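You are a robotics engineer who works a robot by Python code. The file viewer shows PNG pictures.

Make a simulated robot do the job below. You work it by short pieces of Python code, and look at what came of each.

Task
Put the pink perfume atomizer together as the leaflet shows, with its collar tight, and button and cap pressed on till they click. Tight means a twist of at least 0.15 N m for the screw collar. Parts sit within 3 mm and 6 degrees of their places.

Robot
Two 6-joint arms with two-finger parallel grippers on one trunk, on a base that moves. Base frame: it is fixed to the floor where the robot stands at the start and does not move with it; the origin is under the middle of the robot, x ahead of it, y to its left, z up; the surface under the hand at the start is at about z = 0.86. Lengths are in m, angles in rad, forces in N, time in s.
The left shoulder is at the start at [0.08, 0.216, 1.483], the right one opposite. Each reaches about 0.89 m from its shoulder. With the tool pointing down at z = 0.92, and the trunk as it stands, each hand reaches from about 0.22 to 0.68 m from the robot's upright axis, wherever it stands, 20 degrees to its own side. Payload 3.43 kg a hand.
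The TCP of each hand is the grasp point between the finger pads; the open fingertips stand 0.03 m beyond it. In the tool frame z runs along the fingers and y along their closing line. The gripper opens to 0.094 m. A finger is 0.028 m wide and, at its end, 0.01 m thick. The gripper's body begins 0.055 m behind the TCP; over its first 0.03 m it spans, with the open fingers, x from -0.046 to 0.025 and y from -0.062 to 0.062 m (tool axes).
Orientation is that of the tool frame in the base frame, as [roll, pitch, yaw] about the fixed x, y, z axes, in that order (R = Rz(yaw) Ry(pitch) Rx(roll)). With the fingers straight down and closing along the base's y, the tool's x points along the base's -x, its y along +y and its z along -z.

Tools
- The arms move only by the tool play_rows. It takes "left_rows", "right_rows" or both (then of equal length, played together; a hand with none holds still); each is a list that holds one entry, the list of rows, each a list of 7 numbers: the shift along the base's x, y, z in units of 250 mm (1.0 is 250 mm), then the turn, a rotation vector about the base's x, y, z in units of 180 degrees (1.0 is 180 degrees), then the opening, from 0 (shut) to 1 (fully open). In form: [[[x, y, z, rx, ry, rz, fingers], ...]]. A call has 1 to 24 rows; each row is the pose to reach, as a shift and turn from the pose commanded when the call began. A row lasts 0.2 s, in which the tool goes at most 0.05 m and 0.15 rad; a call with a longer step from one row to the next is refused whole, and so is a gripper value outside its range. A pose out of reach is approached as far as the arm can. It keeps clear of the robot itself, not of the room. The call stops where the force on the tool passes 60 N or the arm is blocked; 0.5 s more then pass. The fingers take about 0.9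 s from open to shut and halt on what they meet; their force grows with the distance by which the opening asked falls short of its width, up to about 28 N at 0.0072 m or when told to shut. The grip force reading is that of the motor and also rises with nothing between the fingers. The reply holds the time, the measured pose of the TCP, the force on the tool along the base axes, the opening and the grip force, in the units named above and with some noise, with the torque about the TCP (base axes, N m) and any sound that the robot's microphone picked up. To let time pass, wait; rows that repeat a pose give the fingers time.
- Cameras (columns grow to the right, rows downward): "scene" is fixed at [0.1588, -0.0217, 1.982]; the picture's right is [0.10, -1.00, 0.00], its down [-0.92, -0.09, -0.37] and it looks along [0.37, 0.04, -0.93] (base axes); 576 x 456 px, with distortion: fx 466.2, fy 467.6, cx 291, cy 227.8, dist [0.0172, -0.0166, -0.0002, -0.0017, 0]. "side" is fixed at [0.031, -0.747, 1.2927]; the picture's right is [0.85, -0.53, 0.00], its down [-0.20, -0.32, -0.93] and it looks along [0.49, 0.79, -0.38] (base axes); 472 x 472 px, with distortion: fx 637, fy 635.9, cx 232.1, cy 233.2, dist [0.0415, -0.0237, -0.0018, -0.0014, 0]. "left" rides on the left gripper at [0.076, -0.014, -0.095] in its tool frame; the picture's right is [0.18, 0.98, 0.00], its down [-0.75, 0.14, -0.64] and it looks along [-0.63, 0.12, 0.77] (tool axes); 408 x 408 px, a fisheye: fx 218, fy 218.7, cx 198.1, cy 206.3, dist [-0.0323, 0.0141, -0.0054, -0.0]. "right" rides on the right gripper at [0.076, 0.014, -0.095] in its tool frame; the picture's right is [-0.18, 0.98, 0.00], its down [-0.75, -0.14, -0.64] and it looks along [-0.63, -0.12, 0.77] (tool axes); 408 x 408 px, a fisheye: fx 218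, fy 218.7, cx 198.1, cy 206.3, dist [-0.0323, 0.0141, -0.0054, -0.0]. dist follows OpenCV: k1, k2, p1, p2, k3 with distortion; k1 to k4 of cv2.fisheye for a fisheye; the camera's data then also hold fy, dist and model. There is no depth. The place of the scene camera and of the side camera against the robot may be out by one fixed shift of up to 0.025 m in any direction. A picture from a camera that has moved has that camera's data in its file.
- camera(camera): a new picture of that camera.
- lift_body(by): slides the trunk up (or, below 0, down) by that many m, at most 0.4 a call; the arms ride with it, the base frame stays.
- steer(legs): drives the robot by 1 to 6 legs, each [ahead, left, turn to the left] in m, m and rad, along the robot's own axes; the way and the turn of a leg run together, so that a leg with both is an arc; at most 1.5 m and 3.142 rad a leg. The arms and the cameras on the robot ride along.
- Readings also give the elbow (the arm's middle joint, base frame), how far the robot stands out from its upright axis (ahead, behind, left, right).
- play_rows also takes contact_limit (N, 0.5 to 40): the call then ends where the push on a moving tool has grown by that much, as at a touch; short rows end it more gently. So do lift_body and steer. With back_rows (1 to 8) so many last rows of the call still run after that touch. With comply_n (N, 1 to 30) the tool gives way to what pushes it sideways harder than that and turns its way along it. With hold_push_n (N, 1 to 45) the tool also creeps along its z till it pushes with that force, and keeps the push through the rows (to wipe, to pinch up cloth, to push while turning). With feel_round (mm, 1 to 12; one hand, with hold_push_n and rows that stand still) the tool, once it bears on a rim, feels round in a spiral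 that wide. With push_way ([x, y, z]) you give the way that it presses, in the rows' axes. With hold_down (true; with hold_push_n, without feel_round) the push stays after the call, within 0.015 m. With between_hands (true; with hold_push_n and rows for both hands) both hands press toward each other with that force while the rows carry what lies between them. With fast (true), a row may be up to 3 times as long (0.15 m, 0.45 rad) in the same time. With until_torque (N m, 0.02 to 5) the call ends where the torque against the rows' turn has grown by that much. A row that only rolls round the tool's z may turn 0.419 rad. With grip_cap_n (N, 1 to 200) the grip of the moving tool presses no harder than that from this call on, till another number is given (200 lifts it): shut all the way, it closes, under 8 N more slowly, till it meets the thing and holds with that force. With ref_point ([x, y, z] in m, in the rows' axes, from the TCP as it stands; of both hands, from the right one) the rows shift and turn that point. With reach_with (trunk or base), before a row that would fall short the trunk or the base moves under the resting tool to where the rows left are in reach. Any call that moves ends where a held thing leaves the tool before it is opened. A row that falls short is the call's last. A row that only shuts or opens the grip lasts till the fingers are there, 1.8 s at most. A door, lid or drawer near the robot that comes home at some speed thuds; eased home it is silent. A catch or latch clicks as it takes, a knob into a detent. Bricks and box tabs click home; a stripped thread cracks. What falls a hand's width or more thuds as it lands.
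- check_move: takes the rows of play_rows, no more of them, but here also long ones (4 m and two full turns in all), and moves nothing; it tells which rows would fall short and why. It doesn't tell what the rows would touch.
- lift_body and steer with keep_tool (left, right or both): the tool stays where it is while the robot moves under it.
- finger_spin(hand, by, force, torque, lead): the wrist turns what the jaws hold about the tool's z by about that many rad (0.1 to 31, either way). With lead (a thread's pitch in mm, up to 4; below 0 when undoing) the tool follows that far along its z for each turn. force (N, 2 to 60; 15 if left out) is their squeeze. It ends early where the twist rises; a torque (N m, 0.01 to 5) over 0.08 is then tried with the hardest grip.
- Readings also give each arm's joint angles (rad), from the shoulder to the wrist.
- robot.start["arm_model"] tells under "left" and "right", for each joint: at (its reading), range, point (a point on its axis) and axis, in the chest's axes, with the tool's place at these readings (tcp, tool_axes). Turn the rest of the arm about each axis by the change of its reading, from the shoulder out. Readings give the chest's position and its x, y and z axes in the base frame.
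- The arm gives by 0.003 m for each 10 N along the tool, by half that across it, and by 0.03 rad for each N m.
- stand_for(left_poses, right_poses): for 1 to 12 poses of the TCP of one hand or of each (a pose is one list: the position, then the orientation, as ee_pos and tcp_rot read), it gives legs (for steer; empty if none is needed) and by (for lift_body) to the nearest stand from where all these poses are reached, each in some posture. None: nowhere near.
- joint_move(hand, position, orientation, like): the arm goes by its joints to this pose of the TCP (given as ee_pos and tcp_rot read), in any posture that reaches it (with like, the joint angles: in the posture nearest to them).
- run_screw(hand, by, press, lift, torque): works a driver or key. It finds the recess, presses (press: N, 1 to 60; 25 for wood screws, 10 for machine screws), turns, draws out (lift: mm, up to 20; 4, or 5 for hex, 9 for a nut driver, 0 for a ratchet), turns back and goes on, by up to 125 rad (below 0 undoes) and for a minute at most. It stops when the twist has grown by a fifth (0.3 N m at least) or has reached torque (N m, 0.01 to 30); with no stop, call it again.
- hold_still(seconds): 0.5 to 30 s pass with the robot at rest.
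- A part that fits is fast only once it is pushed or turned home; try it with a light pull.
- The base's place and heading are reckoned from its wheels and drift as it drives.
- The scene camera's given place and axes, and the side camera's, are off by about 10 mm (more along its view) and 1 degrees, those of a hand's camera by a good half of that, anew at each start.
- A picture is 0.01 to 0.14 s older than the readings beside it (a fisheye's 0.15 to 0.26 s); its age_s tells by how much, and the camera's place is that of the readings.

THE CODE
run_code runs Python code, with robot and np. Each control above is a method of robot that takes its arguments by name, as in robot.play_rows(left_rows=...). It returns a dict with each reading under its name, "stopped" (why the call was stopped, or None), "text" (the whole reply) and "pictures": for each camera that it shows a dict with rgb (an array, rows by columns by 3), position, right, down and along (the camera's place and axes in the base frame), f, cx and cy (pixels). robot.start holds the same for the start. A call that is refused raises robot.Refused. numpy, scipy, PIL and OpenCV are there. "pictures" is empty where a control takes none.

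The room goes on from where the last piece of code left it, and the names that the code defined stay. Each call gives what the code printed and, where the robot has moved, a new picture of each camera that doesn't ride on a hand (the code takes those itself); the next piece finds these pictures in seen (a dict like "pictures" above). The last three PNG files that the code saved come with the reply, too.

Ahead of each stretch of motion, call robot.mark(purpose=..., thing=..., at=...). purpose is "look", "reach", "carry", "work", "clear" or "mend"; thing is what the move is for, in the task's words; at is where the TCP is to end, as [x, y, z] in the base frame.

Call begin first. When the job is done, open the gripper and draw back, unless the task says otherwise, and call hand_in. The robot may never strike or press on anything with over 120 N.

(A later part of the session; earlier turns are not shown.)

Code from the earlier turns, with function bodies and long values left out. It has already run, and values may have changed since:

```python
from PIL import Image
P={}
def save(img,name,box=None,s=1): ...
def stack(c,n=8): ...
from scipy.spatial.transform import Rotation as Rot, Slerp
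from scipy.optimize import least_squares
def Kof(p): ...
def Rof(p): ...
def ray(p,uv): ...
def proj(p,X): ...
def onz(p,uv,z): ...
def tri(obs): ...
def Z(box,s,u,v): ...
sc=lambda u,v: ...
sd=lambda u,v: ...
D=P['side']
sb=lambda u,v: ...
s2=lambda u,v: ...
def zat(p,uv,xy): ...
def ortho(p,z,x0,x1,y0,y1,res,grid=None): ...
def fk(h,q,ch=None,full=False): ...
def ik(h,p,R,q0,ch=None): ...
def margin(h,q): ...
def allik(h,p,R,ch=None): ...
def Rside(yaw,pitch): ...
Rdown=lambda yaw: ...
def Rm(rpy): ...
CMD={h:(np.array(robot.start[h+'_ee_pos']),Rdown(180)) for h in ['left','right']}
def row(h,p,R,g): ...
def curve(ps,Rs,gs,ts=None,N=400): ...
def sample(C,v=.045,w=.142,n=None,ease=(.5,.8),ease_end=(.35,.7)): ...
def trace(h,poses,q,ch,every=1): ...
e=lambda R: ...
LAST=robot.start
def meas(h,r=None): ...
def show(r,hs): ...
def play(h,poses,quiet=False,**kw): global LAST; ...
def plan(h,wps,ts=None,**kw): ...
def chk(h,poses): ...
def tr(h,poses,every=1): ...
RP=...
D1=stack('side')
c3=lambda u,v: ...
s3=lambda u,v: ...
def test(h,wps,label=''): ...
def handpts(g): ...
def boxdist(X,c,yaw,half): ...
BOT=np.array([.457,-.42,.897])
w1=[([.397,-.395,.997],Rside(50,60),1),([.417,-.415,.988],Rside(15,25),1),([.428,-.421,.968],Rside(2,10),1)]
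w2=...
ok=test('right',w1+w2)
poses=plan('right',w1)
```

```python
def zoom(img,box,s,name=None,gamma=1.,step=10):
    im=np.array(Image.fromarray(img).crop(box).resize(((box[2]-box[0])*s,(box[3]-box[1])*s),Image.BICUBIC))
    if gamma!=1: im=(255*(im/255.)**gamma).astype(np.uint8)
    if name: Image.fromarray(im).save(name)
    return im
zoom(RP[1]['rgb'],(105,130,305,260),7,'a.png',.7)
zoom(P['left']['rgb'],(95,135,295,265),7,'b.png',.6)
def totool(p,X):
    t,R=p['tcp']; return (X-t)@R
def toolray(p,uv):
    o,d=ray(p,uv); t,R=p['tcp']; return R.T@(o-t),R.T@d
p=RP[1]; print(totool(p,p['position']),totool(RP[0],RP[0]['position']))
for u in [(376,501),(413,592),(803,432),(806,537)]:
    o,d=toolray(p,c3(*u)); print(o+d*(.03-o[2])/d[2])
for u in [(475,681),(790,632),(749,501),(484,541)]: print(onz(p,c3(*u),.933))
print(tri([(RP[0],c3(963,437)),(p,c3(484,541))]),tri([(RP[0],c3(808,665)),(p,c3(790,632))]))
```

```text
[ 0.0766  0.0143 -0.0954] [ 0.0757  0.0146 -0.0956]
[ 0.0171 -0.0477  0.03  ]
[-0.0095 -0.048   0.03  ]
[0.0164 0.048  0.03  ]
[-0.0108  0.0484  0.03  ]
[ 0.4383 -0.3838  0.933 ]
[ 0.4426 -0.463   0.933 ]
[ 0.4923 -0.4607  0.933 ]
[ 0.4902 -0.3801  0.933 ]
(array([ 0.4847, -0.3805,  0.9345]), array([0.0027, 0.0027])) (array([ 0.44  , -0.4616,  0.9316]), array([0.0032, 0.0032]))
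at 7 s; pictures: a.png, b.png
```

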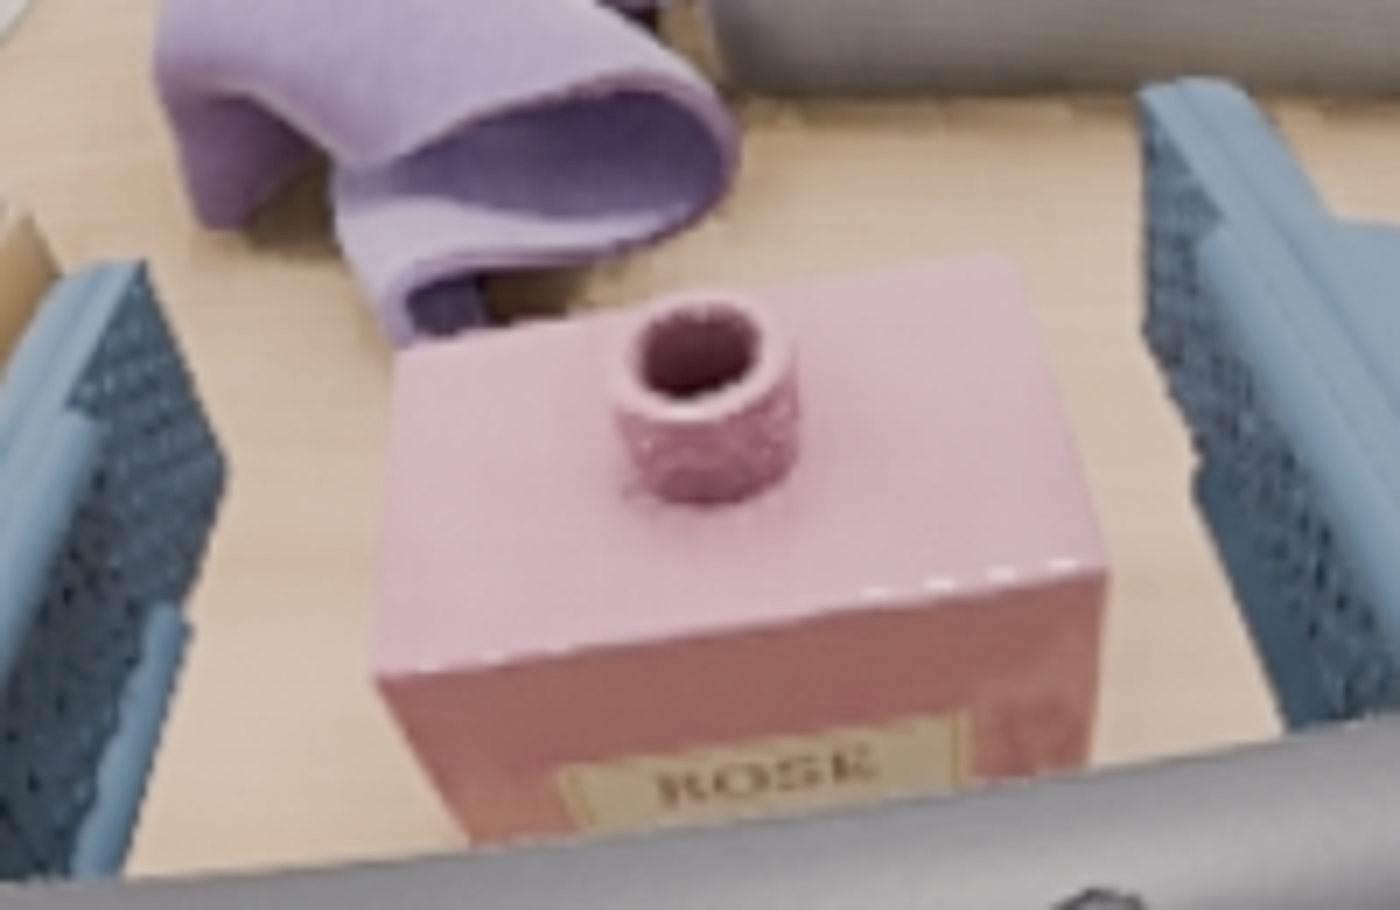

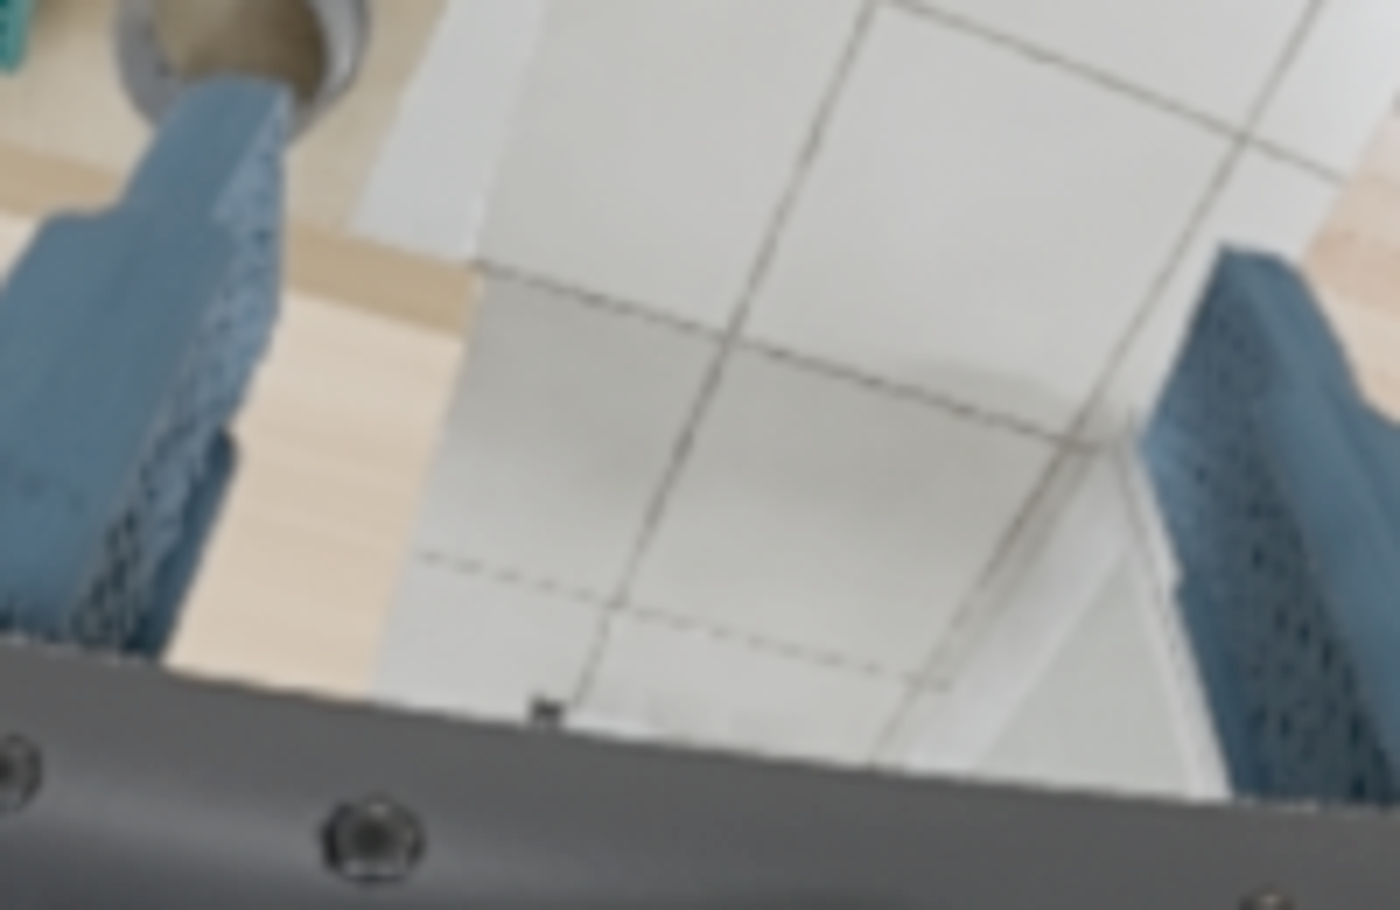

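```python
CMD['right']=(CMD['right'][0]+[-.002,-.0003,-.0005],CMD['right'][1])
Rg=Rside(2.5,10); pg=np.array([.434,-.4227,.915])
poses=plan('right',[(pg,Rg,1)],v=.025)
r=play('right',poses+[(pg,Rg,0.)])
RP.append(stack('right',4)); RP[-1]['tcp']=meas('right'); save(RP[-1]['rgb'],'a.png',None,3)
print(totool(RP[-1],RP[-1]['position']))
```

```text
t: 9.2 | right_ee_pos: [0.4345, -0.4236, 0.9146] | right_tcp_rot: [3.137, -1.398, 0.048] | right_force: [0.3, 0.0, 1.1] | right_torque: [0.01, 0.0, -0.02] | right_grip_width: 0.0842 | right_grip_force: 27.9 | right_joint angles: [0.956, -0.12, 0.0, 1.255, 1.655, -0.983, 1.159] | right joints allow a turn about the tool's z of: [1.745, -4.189] | chest position: [0.0011, -0.0002, 1.4827]
stopped: None err [ 0.0005 -0.0009 -0.0004] [-0.0007 -0.0018 -0.0002]
[ 0.0768  0.0138 -0.0952]
at 9 s; pictures: scene, side, a.png
```

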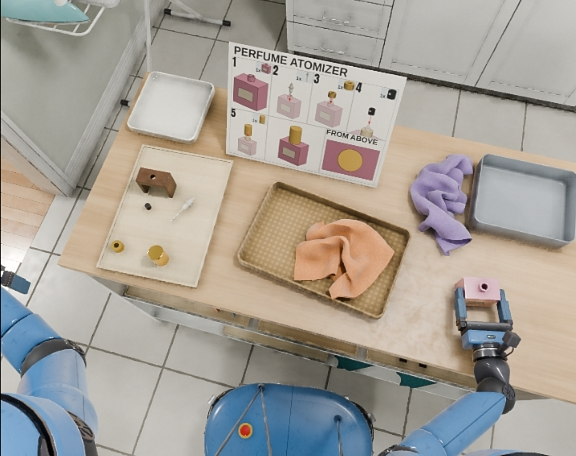

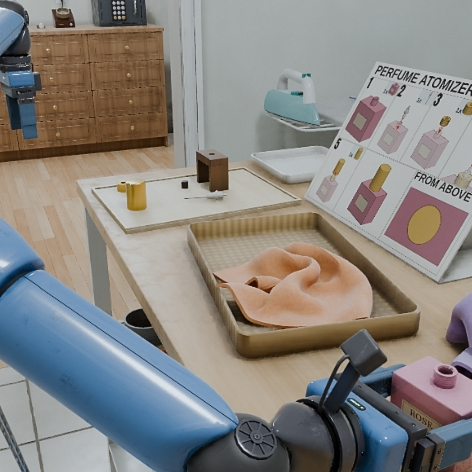

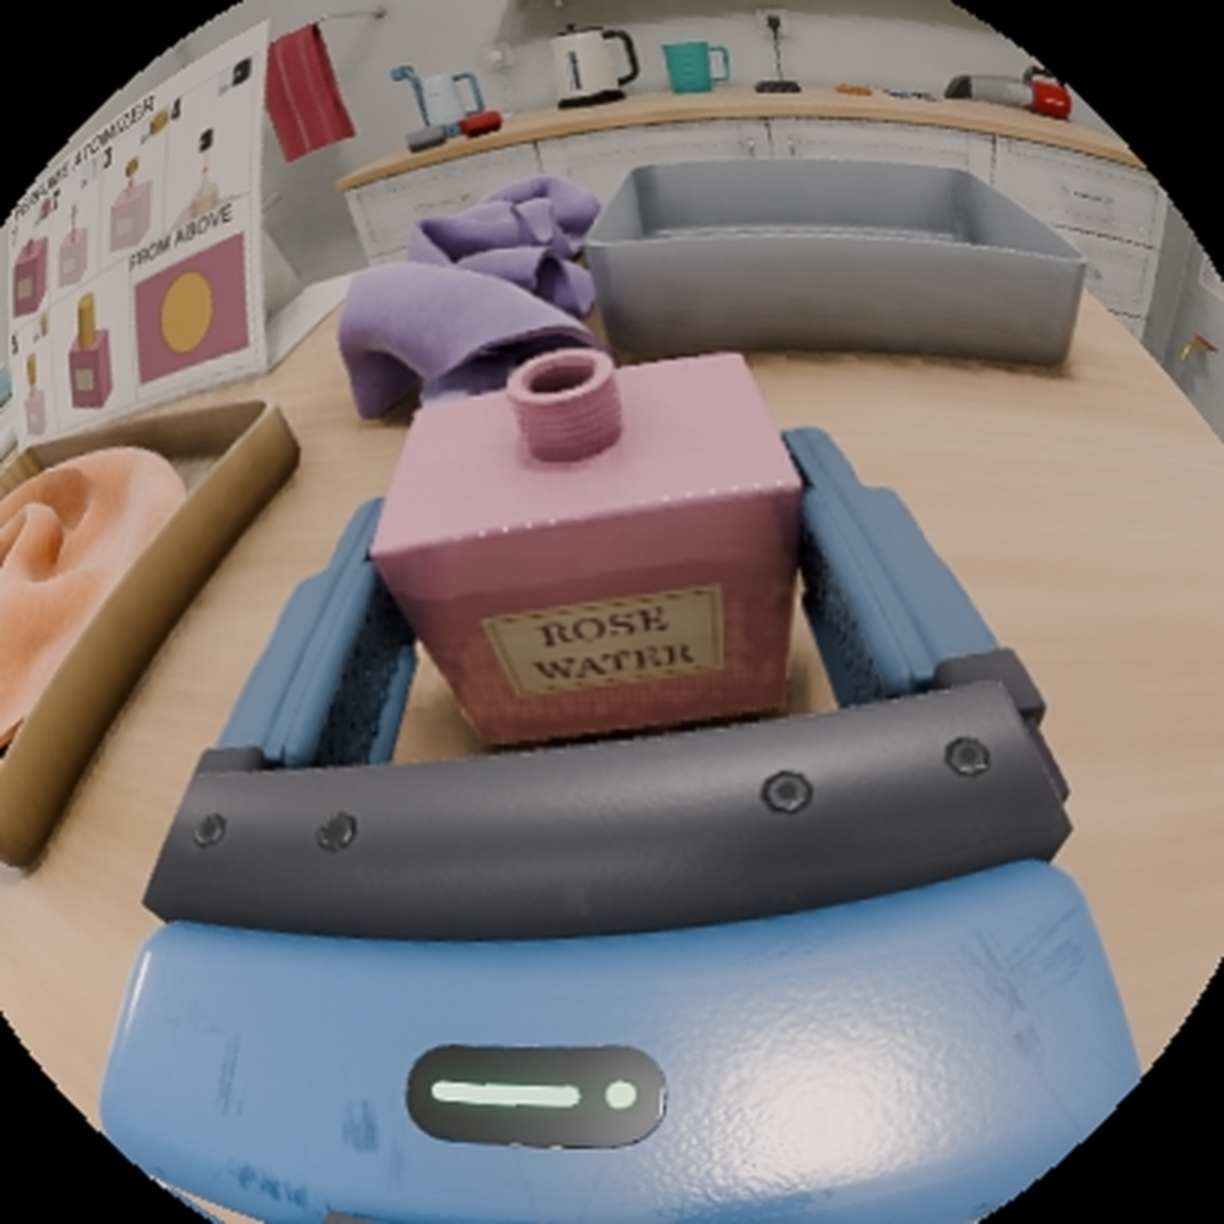

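```python
# nominal mounts
MOUNT={h:(np.array([.076,s*.014,-.095]),None) for h,s in (('left',-1),('right',1))}
Rr_=Rot.from_matrix([p['tcp'][1].T@Rof(p) for p in RP]).mean().as_matrix(); print(Rr_, Rdown(180).T@Rof(P['left']))
MOUNT['right']=(np.array([.0763,.0142,-.0953]),Rr_)
MOUNT['left']=(np.array([.0763,-.0142,-.0953]),np.diag([1,-1,1])@Rr_@np.diag([-1,1,1]))
def tcp_of(p,h):
    R=Rof(p)@MOUNT[h][1].T; return p['position']-R@MOUNT[h][0],R
def camtool(h,d):
    R=Rot.from_rotvec(d[3:]).as_matrix()@MOUNT[h][1]
    q={k:v for k,v in P[h].items() if k!='rgb'}; q.update(position=MOUNT[h][0]+d[:3],right=R[:,0],down=R[:,1],along=R[:,2]); return q
def fixcam(p,h,d):
    t,R=tcp_of(p,h); c=camtool(h,d); q=dict(p); q['position']=t+R@c['position']
    for k in('right','down','along'): q[k]=R@c[k]
    q['T']=(t,R); return q
zr=lambda u,v:Z((105,130),7,u,v); zl=lambda u,v:Z((95,135),7,u,v); c25=lambda u,v:Z((0,0),2.5,u,v)
FING={'right':[zr(143,257),zr(229,468),zr(1138,92),zr(1144,335)],'left':[zl(290,85),zl(280,320),zl(1222,243),zl(1138,450)]}
SCR={'right':[c3(209,830),c3(337,832),c3(787,792),c3(967,756)],'left':[c25(235,613),c25(370,637),c25(694,669),c25(792,670)]}
def gripres(h,d,gp):
    c=camtool(h,d); a,b,sx,sz,y1,y2=gp
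    F=np.array([[a,-b,.03],[-a,-b,.03],[a,b,.03],[-a,b,.03]]); Sx=np.array([[sx,y,sz] for y in(-y2,-y1,y1,y2)])
    return np.r_[(proj(c,F)-FING[h]).ravel(),(proj(c,Sx)-SCR[h]).ravel()]
def bpt(b,dim,k):
    W,T,H,N=dim; s={'FL':(-1,1,1),'FR':(-1,-1,1),'BL':(1,1,1),'BR':(1,-1,1),'fl':(-1,1,0),'fr':(-1,-1,0),'bl':(1,1,0),'br':(1,-1,0),'N':(0,0,(H+N)/H)}[k]
    return np.array(b[:3])+Rot.from_euler('z',b[3]).apply(np.array(s)*[T/2,W/2,H])
OB=[(0,0,{'fl':c3(748,377),'bl':c3(872,360),'BL':c3(963,437),'FR':c3(808,665)}),
    (1,0,{'FL':zr(374,679),'FR':zr(1108,567),'BR':zr(1012,253),'BL':zr(396,352),'N':zr(699,351)}),
    (2,1,{'FL':c3(371,557),'FR':c3(802,485),'BR':c3(741,352),'BL':c3(417,411),'N':c3(559,375),'fr':c3(785,711),'fl':c3(484,746)})]
def f(x):
    dr,dl,gp,dim,b0,b1=x[:6],x[6:12],x[12:18],x[18:22],x[22:26],np.r_[x[26:28],x[24],x[28]]
    res=[gripres('right',dr,gp),gripres('left',dl,gp),dr[:3]/.003*.4,dr[3:]/.006*.4,dl[:3]/.003*.4,dl[3:]/.006*.4,[(gp[1]-.047)/.001*.4]]
    for i,j,o in OB:
        c=fixcam(RP[i],'right',dr); res.append(.6*(proj(c,np.array([bpt([b0,b1][j],dim,k) for k in o]))-np.array(list(o.values()))).ravel())
    return np.concatenate(res)
x0=np.r_[np.zeros(12),.013,.047,.02,-.065,.02,.04,.079,.05,.072,.015,.462,-.42,.861,.04,.462,-.42,.04]
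s=least_squares(f,x0,x_scale=.001); x=s.x
print('dr',x[:6],'dl',x[6:12],'gp',x[12:18],'dim',x[18:22],'b',x[22:]); print(s.fun.round(1))
DC={'right':x[:6],'left':x[6:12]}; X1=x.copy()
zoom(RP[2]['rgb'],(100,105,300,260),7,'a.png',.6)
```

```text
[[-0.1836 -0.7535 -0.6313]
 [ 0.983  -0.1405 -0.1182]
 [ 0.0003 -0.6423  0.7665]] [[ 0.184  -0.754  -0.6306]
 [ 0.9829  0.1405  0.1188]
 [-0.001  -0.6417  0.767 ]]
dr [-0.0025 -0.0005 -0.0007 -0.0024 -0.0046 -0.0037] dl [ 0.003  -0.0018 -0.0093  0.0059  0.0055  0.0038] gp [ 0.0137  0.0482  0.0242 -0.0639  0.0221  0.0402] dim [0.0766 0.0494 0.0701 0.0144] b [ 0.4608 -0.4227  0.8636  0.0498  0.4597 -0.4227  0.0454]
[-0.3 -0.3  0.2  0.5  0.1 -0.4 -0.3 -0.   0.2  0.  -0.  -0.2 -0.1 -0.1  0.1  0.1 -0.3  0.4  0.2 -0.4 -0.2  0.1 -0.1 -0.4 -0.   0.   0.  -0.   0.2
 -0.2 -0.   0.4 -0.3 -0.1 -0.1 -0.2 -0.3 -0.2  0.4 -0.2 -1.2  0.4  0.4  0.3  0.5 -0.3 -0.3  0.4 -0.4  0.1  0.4  0.4  0.5  0.1 -0.1 -0.1  0.  -0.4
  0.2  0.6  0.3 -0.1  0.4 -0.4 -0.1  0.1  0.4  0.1  0.2 -0.4 -0.1  0.2 -0.3 -0.2 -0.5  0.3  0.1]
at 9 s; pictures: a.png
```

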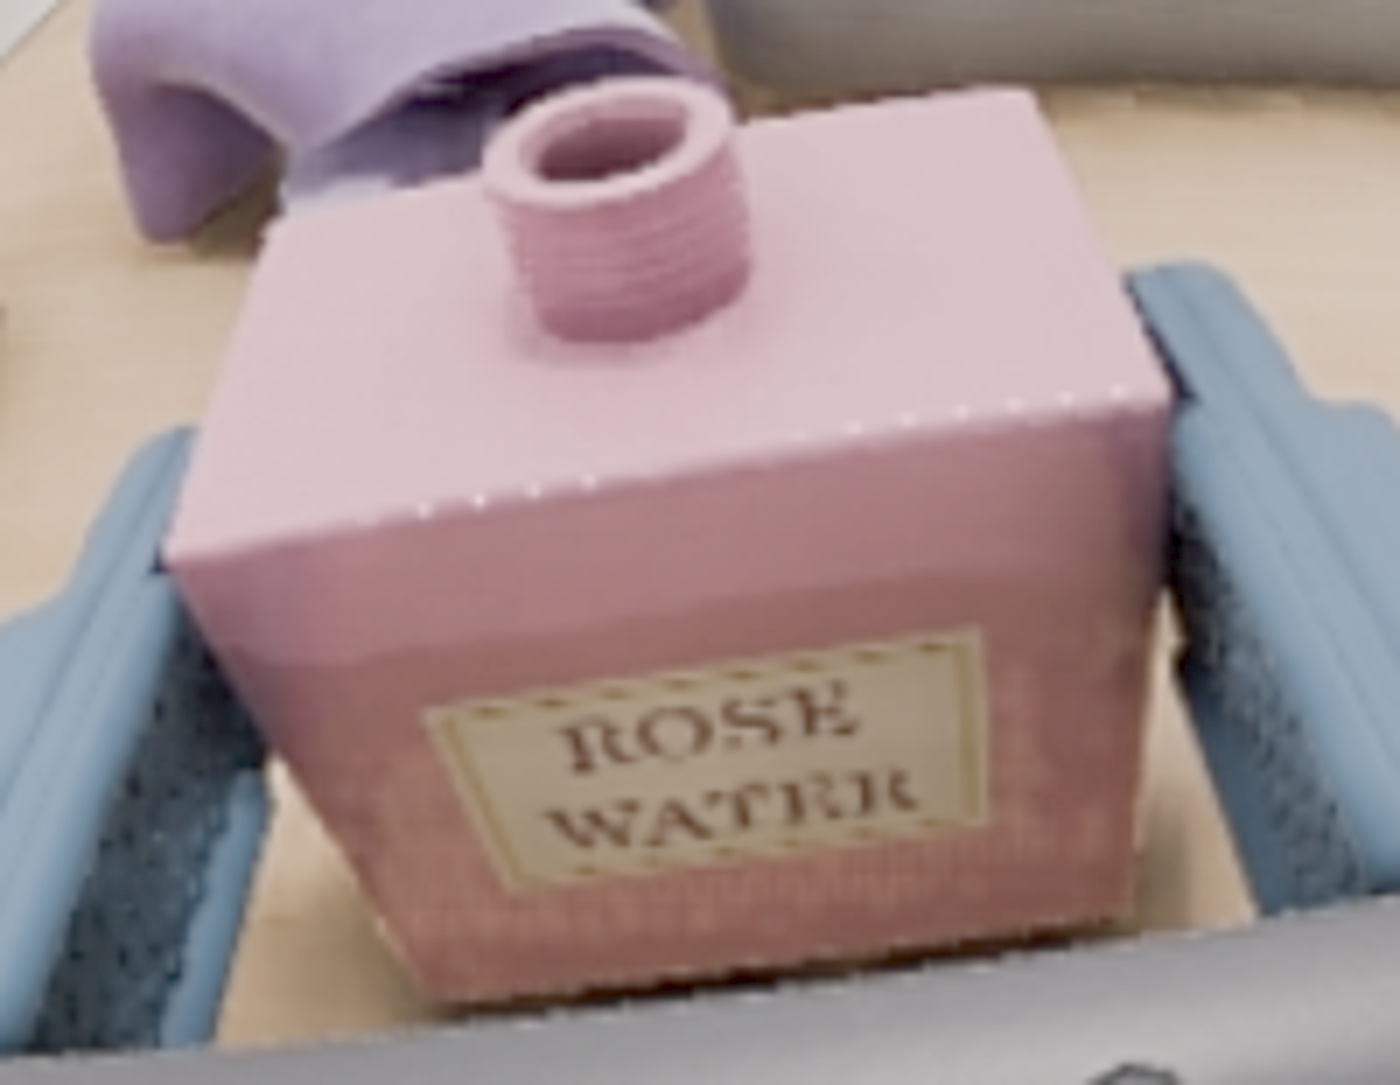

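```python
RP.append(stack('right',4)); RP[-1]['tcp']=meas('right')
zoom(RP[-1]['rgb'],(100,105,300,260),7,'a.png',.6); print(tcp_of(RP[-1],'right'),tcp_of(RP[-2],'right')[0])
```

```text
(array([ 0.4346, -0.4231,  0.915 ]), array([[ 0.1722,  0.0442,  0.9841],
       [ 0.0087, -0.999 ,  0.0433],
       [ 0.985 ,  0.0011, -0.1724]])) [ 0.4346 -0.4231  0.915 ]
at 9 s; pictures: a.png
```

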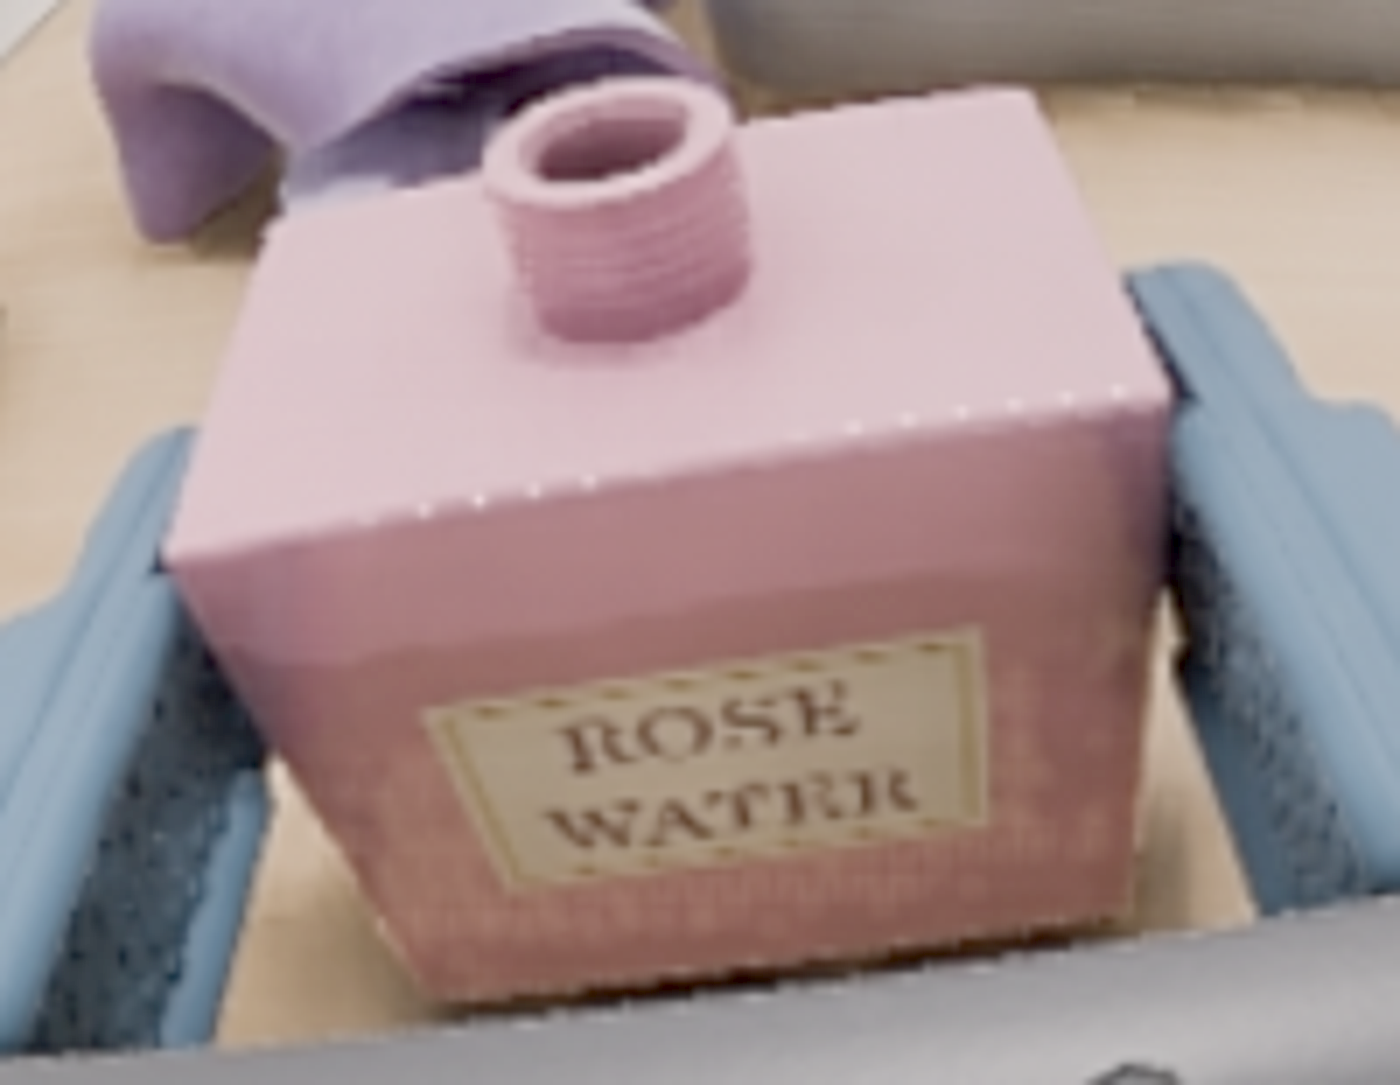

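```python
c=camtool('right',DC['right'])
def onplane(c,uv,k,val):
    o,d=ray(c,uv); return o+d*(val-o[k])/d[k]
for nm,u,xx in [('up L',(97,420),.014),('lo L top',(163,603),-.011),('lo L bot',(190,625),-.014),('up R',(1200,238),.014),('lo R',(1192,495),-.014)]:
    print(nm,onplane(c,zr(*u),0,xx))
z2=lambda u,v:Z((100,105),7,u,v)
print('tip now',onplane(c,z2(1124,272),2,.03),'ridge now',onplane(c,z2(1170,410),0,.014),onplane(c,z2(270,795),0,-.014))
t,R=tcp_of(RP[-1],'right'); b1=np.r_[x[26:28],x[24],x[28]]
for k in ('FL','FR','fl','fr'): print(k,(bpt(b1,x[18:22],k)-t)@R)
D2=stack('side'); zoom(D1['rgb'],(275,270,420,395),9,'a.png',.5)
S2=stack('scene'); zoom(S2['rgb'],(440,265,525,350),14,'b.png',.7)
```

```text
up L [ 0.014  -0.0434  0.0007]
lo L top [-0.011  -0.0491  0.0065]
lo L bot [-0.014  -0.0473  0.0063]
up R [0.014  0.0453 0.002 ]
lo R [-0.014   0.0463  0.0049]
tip now [0.0135 0.0434 0.03  ] ridge now [0.014  0.0404 0.0036] [-0.014  -0.0425  0.0062]
FL [ 0.0185 -0.0376 -0.0029]
FR [ 0.0184  0.039  -0.0028]
fl [-0.0505 -0.0377  0.0092]
fr [-0.0506  0.0389  0.0093]
at 9 s; pictures: a.png, b.png
```

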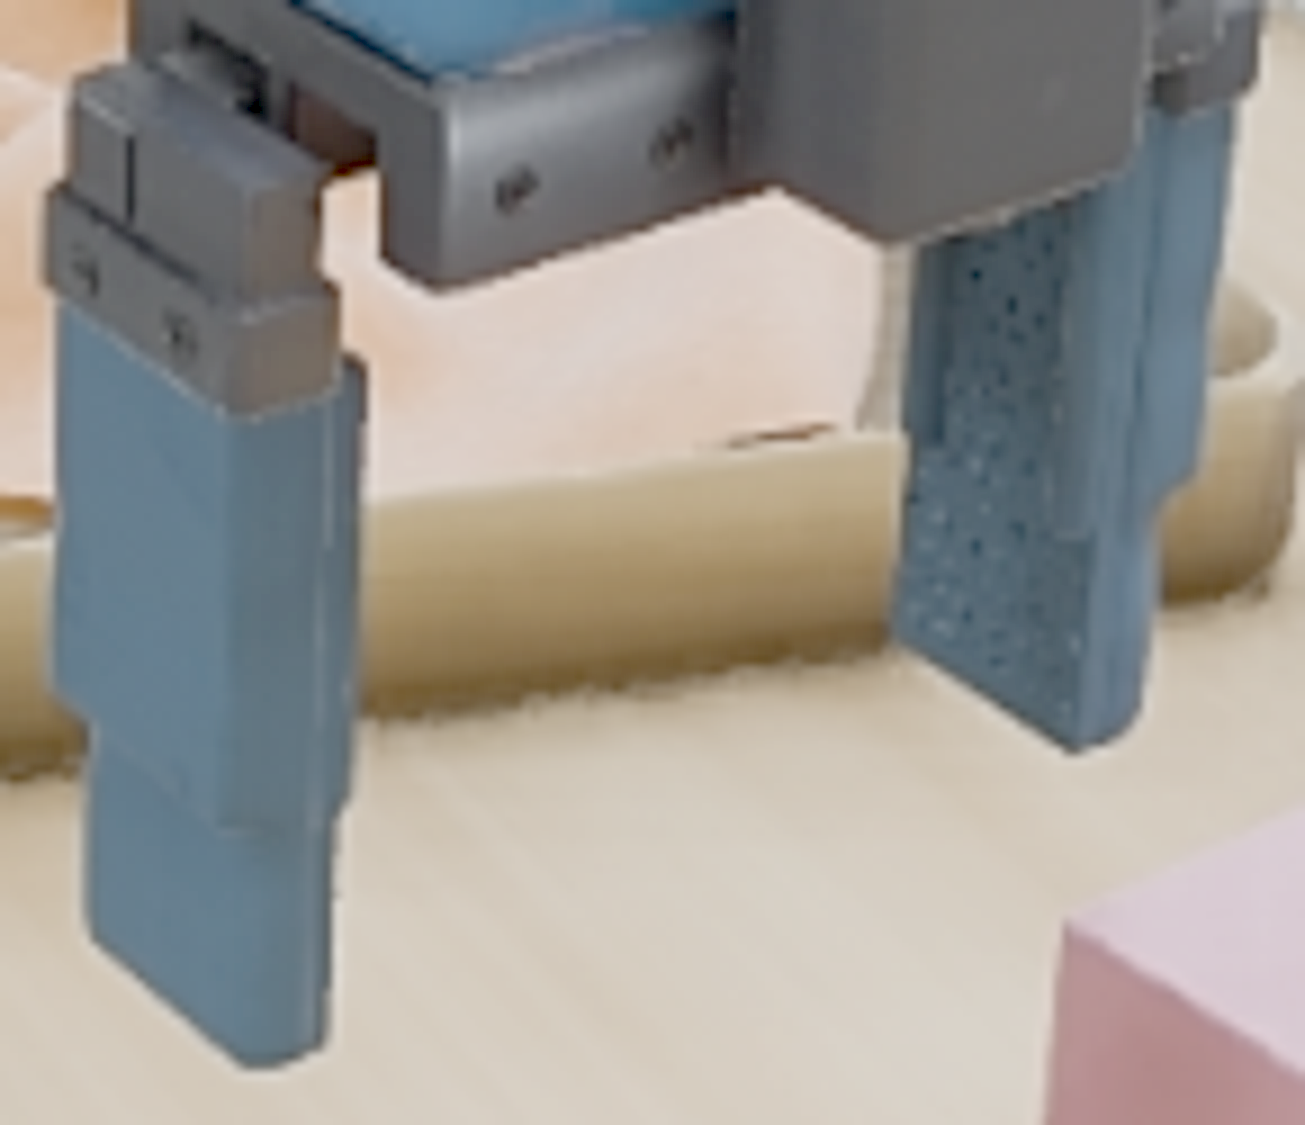

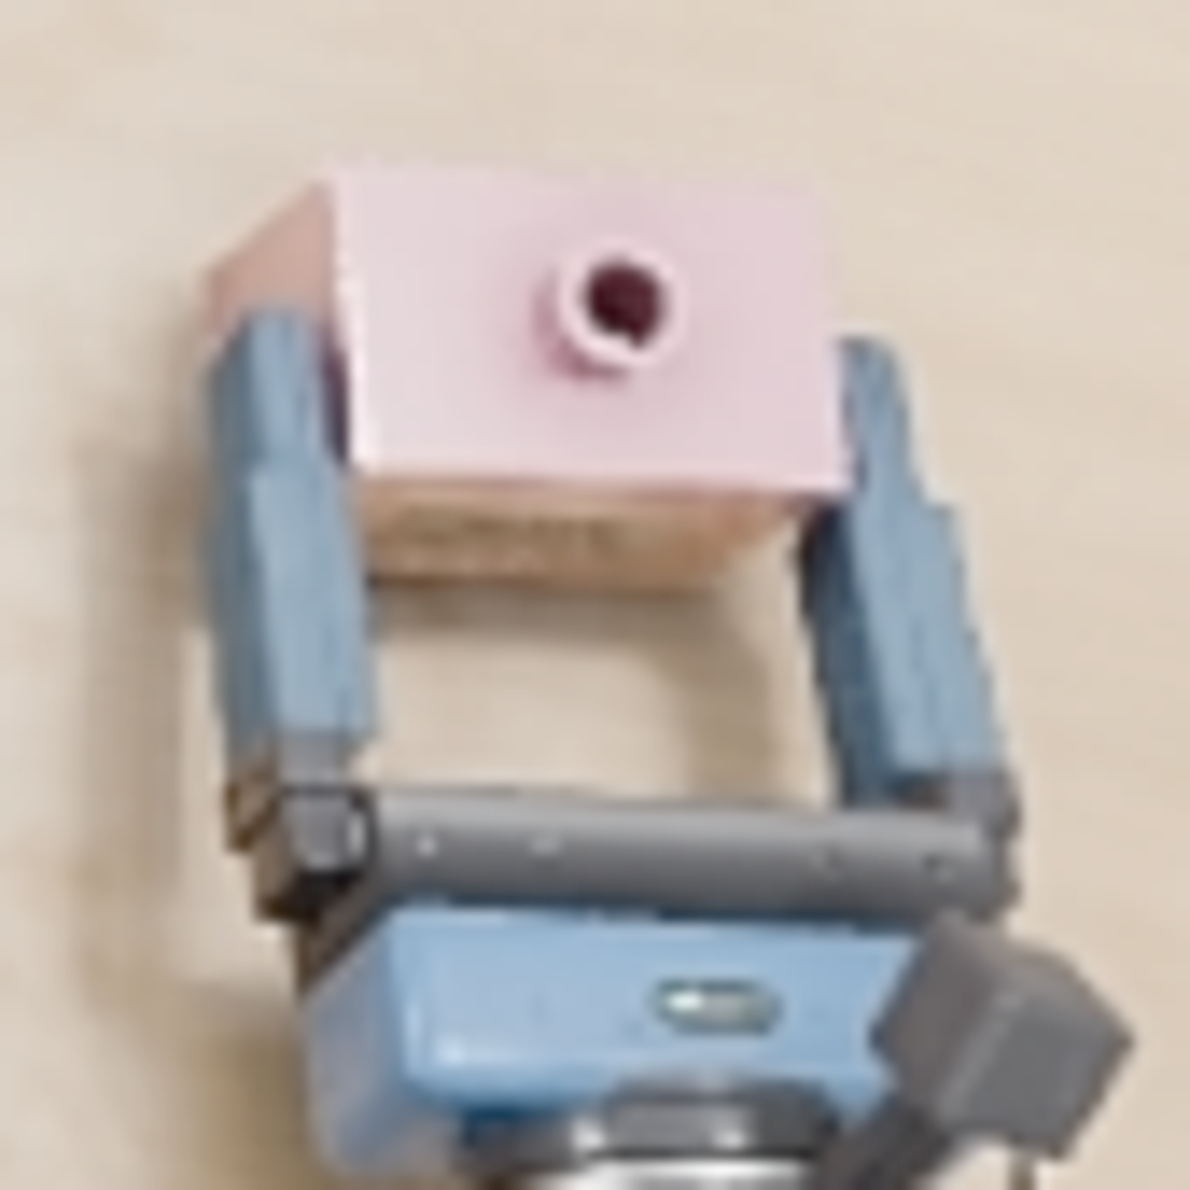

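```python
pg2=pg+[-.008,-.0003,0]
robot.mark(purpose='mend',thing='pink bottle',at=list(pg2))
r=play('right',[(pg,Rg,.97),(pg2,Rg,.97),(pg2,Rg,0.)])
RP.append(stack('right',4)); RP[-1]['tcp']=meas('right'); zoom(RP[-1]['rgb'],(100,105,300,260),7,'a.png',.6)
```

```text
t: 11.1 | right_ee_pos: [0.4281, -0.4227, 0.9152] | right_tcp_rot: [3.138, -1.397, 0.047] | right_force: [-0.4, -0.2, 1.2] | right_torque: [0.02, -0.04, -0.01] | right_grip_width: 0.0797 | right_grip_force: 28.0 | right_joint angles: [0.981, -0.133, 0.0, 1.265, 1.644, -1.004, 1.159] | right joints allow a turn about the tool's z of: [1.745, -4.189] | chest position: [0.001, -0.0001, 1.4827]
stopped: None err [0.0021 0.0003 0.0002] [-0.0006 -0.0008 -0.0002]
at 11 s; pictures: scene, side, a.png
```

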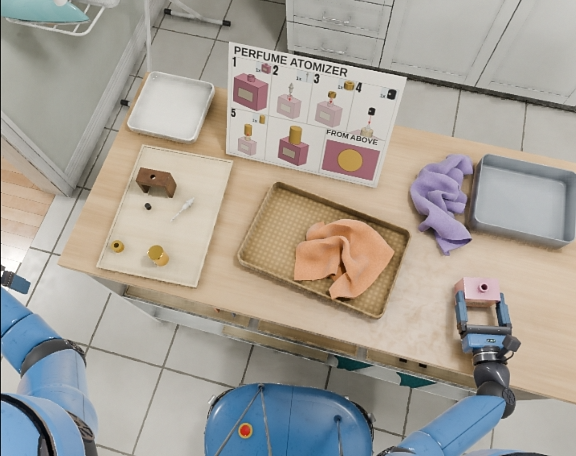

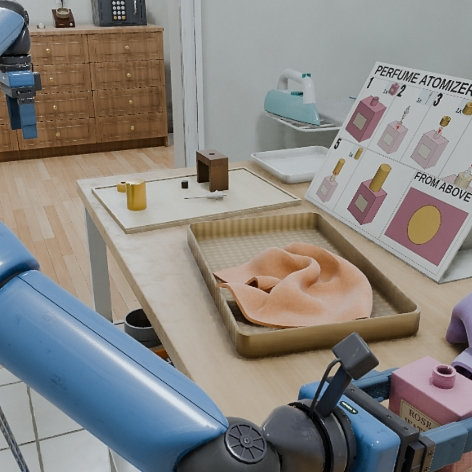

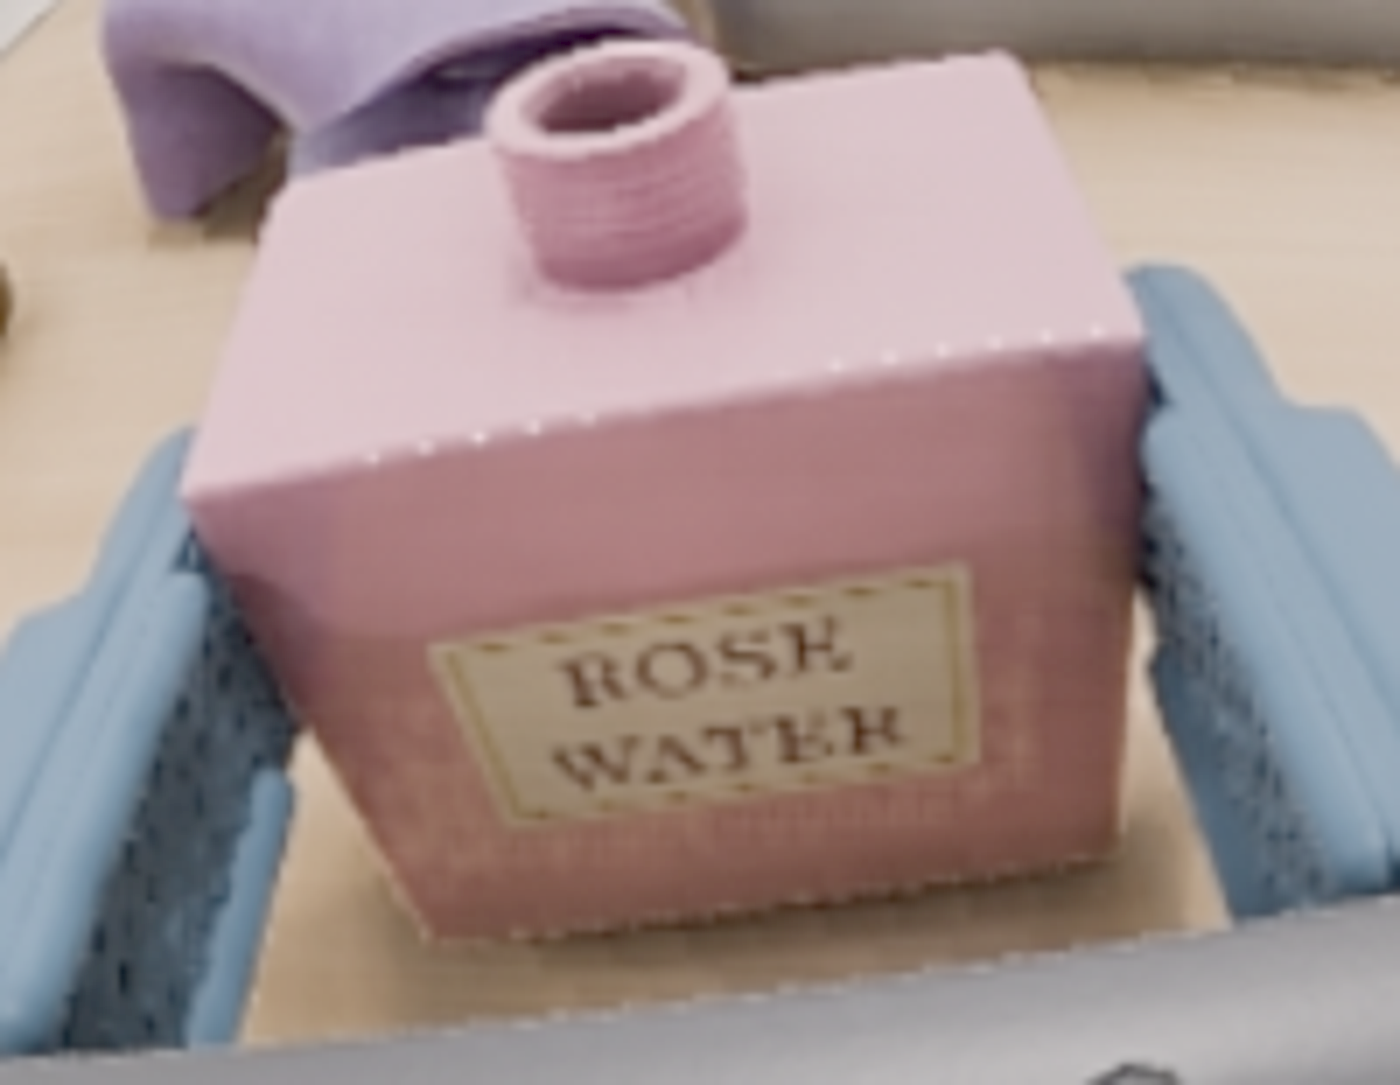

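```python
print(onz(S2,Z((440,265),14,622,300),.9546))
YW=68; v=np.array([np.cos(np.radians(YW)),np.sin(np.radians(YW)),0]); ph=np.array([.444,.186,.915])-.032*v; Rh=Rside(YW,10)
poses=plan('right',[([.44,-.418,.965],Rside(6,10),0),([.48,-.35,.99],Rside(22,10),0),([.51,-.2,.995],Rside(42,10),0),([.465,.06,.985],Rside(64,10),0),(ph+[0,0,.042],Rh,0)],v=.042,ease=(.35,.7))
if chk('right',poses):
    robot.mark(purpose='carry',thing='pink bottle',at=list(ph))
    r=play('right',poses)
    RP.append(stack('right',4)); RP[-1]['tcp']=meas('right'); save(RP[-1]['rgb'],'a.png',None,3)
    S3=stack('scene'); zoom(S3['rgb'],(140,210,300,340),8,'b.png')
```

```text
[ 0.47   -0.4301  0.9546]
18 rows: every row is in reach
t: 15.5 | right_ee_pos: [0.4314, 0.1561, 0.9539] | right_tcp_rot: [-3.122, -1.392, 1.17] | right_force: [0.6, -0.4, -4.5] | right_torque: [-0.17, 0.07, -0.03] | right_grip_width: 0.0797 | right_grip_force: 28.3 | right_joint angles: [-0.586, 0.005, 0.0, 1.267, 1.691, -0.599, 1.307] | right joints allow a turn about the tool's z of: [1.745, -4.189] | chest position: [0.0016, 0.0, 1.4827]
stopped: None err [-0.0006 -0.0002 -0.0031] [-0.0026  0.0048  0.0025]
at 16 s; pictures: scene, side, a.png, b.png
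```

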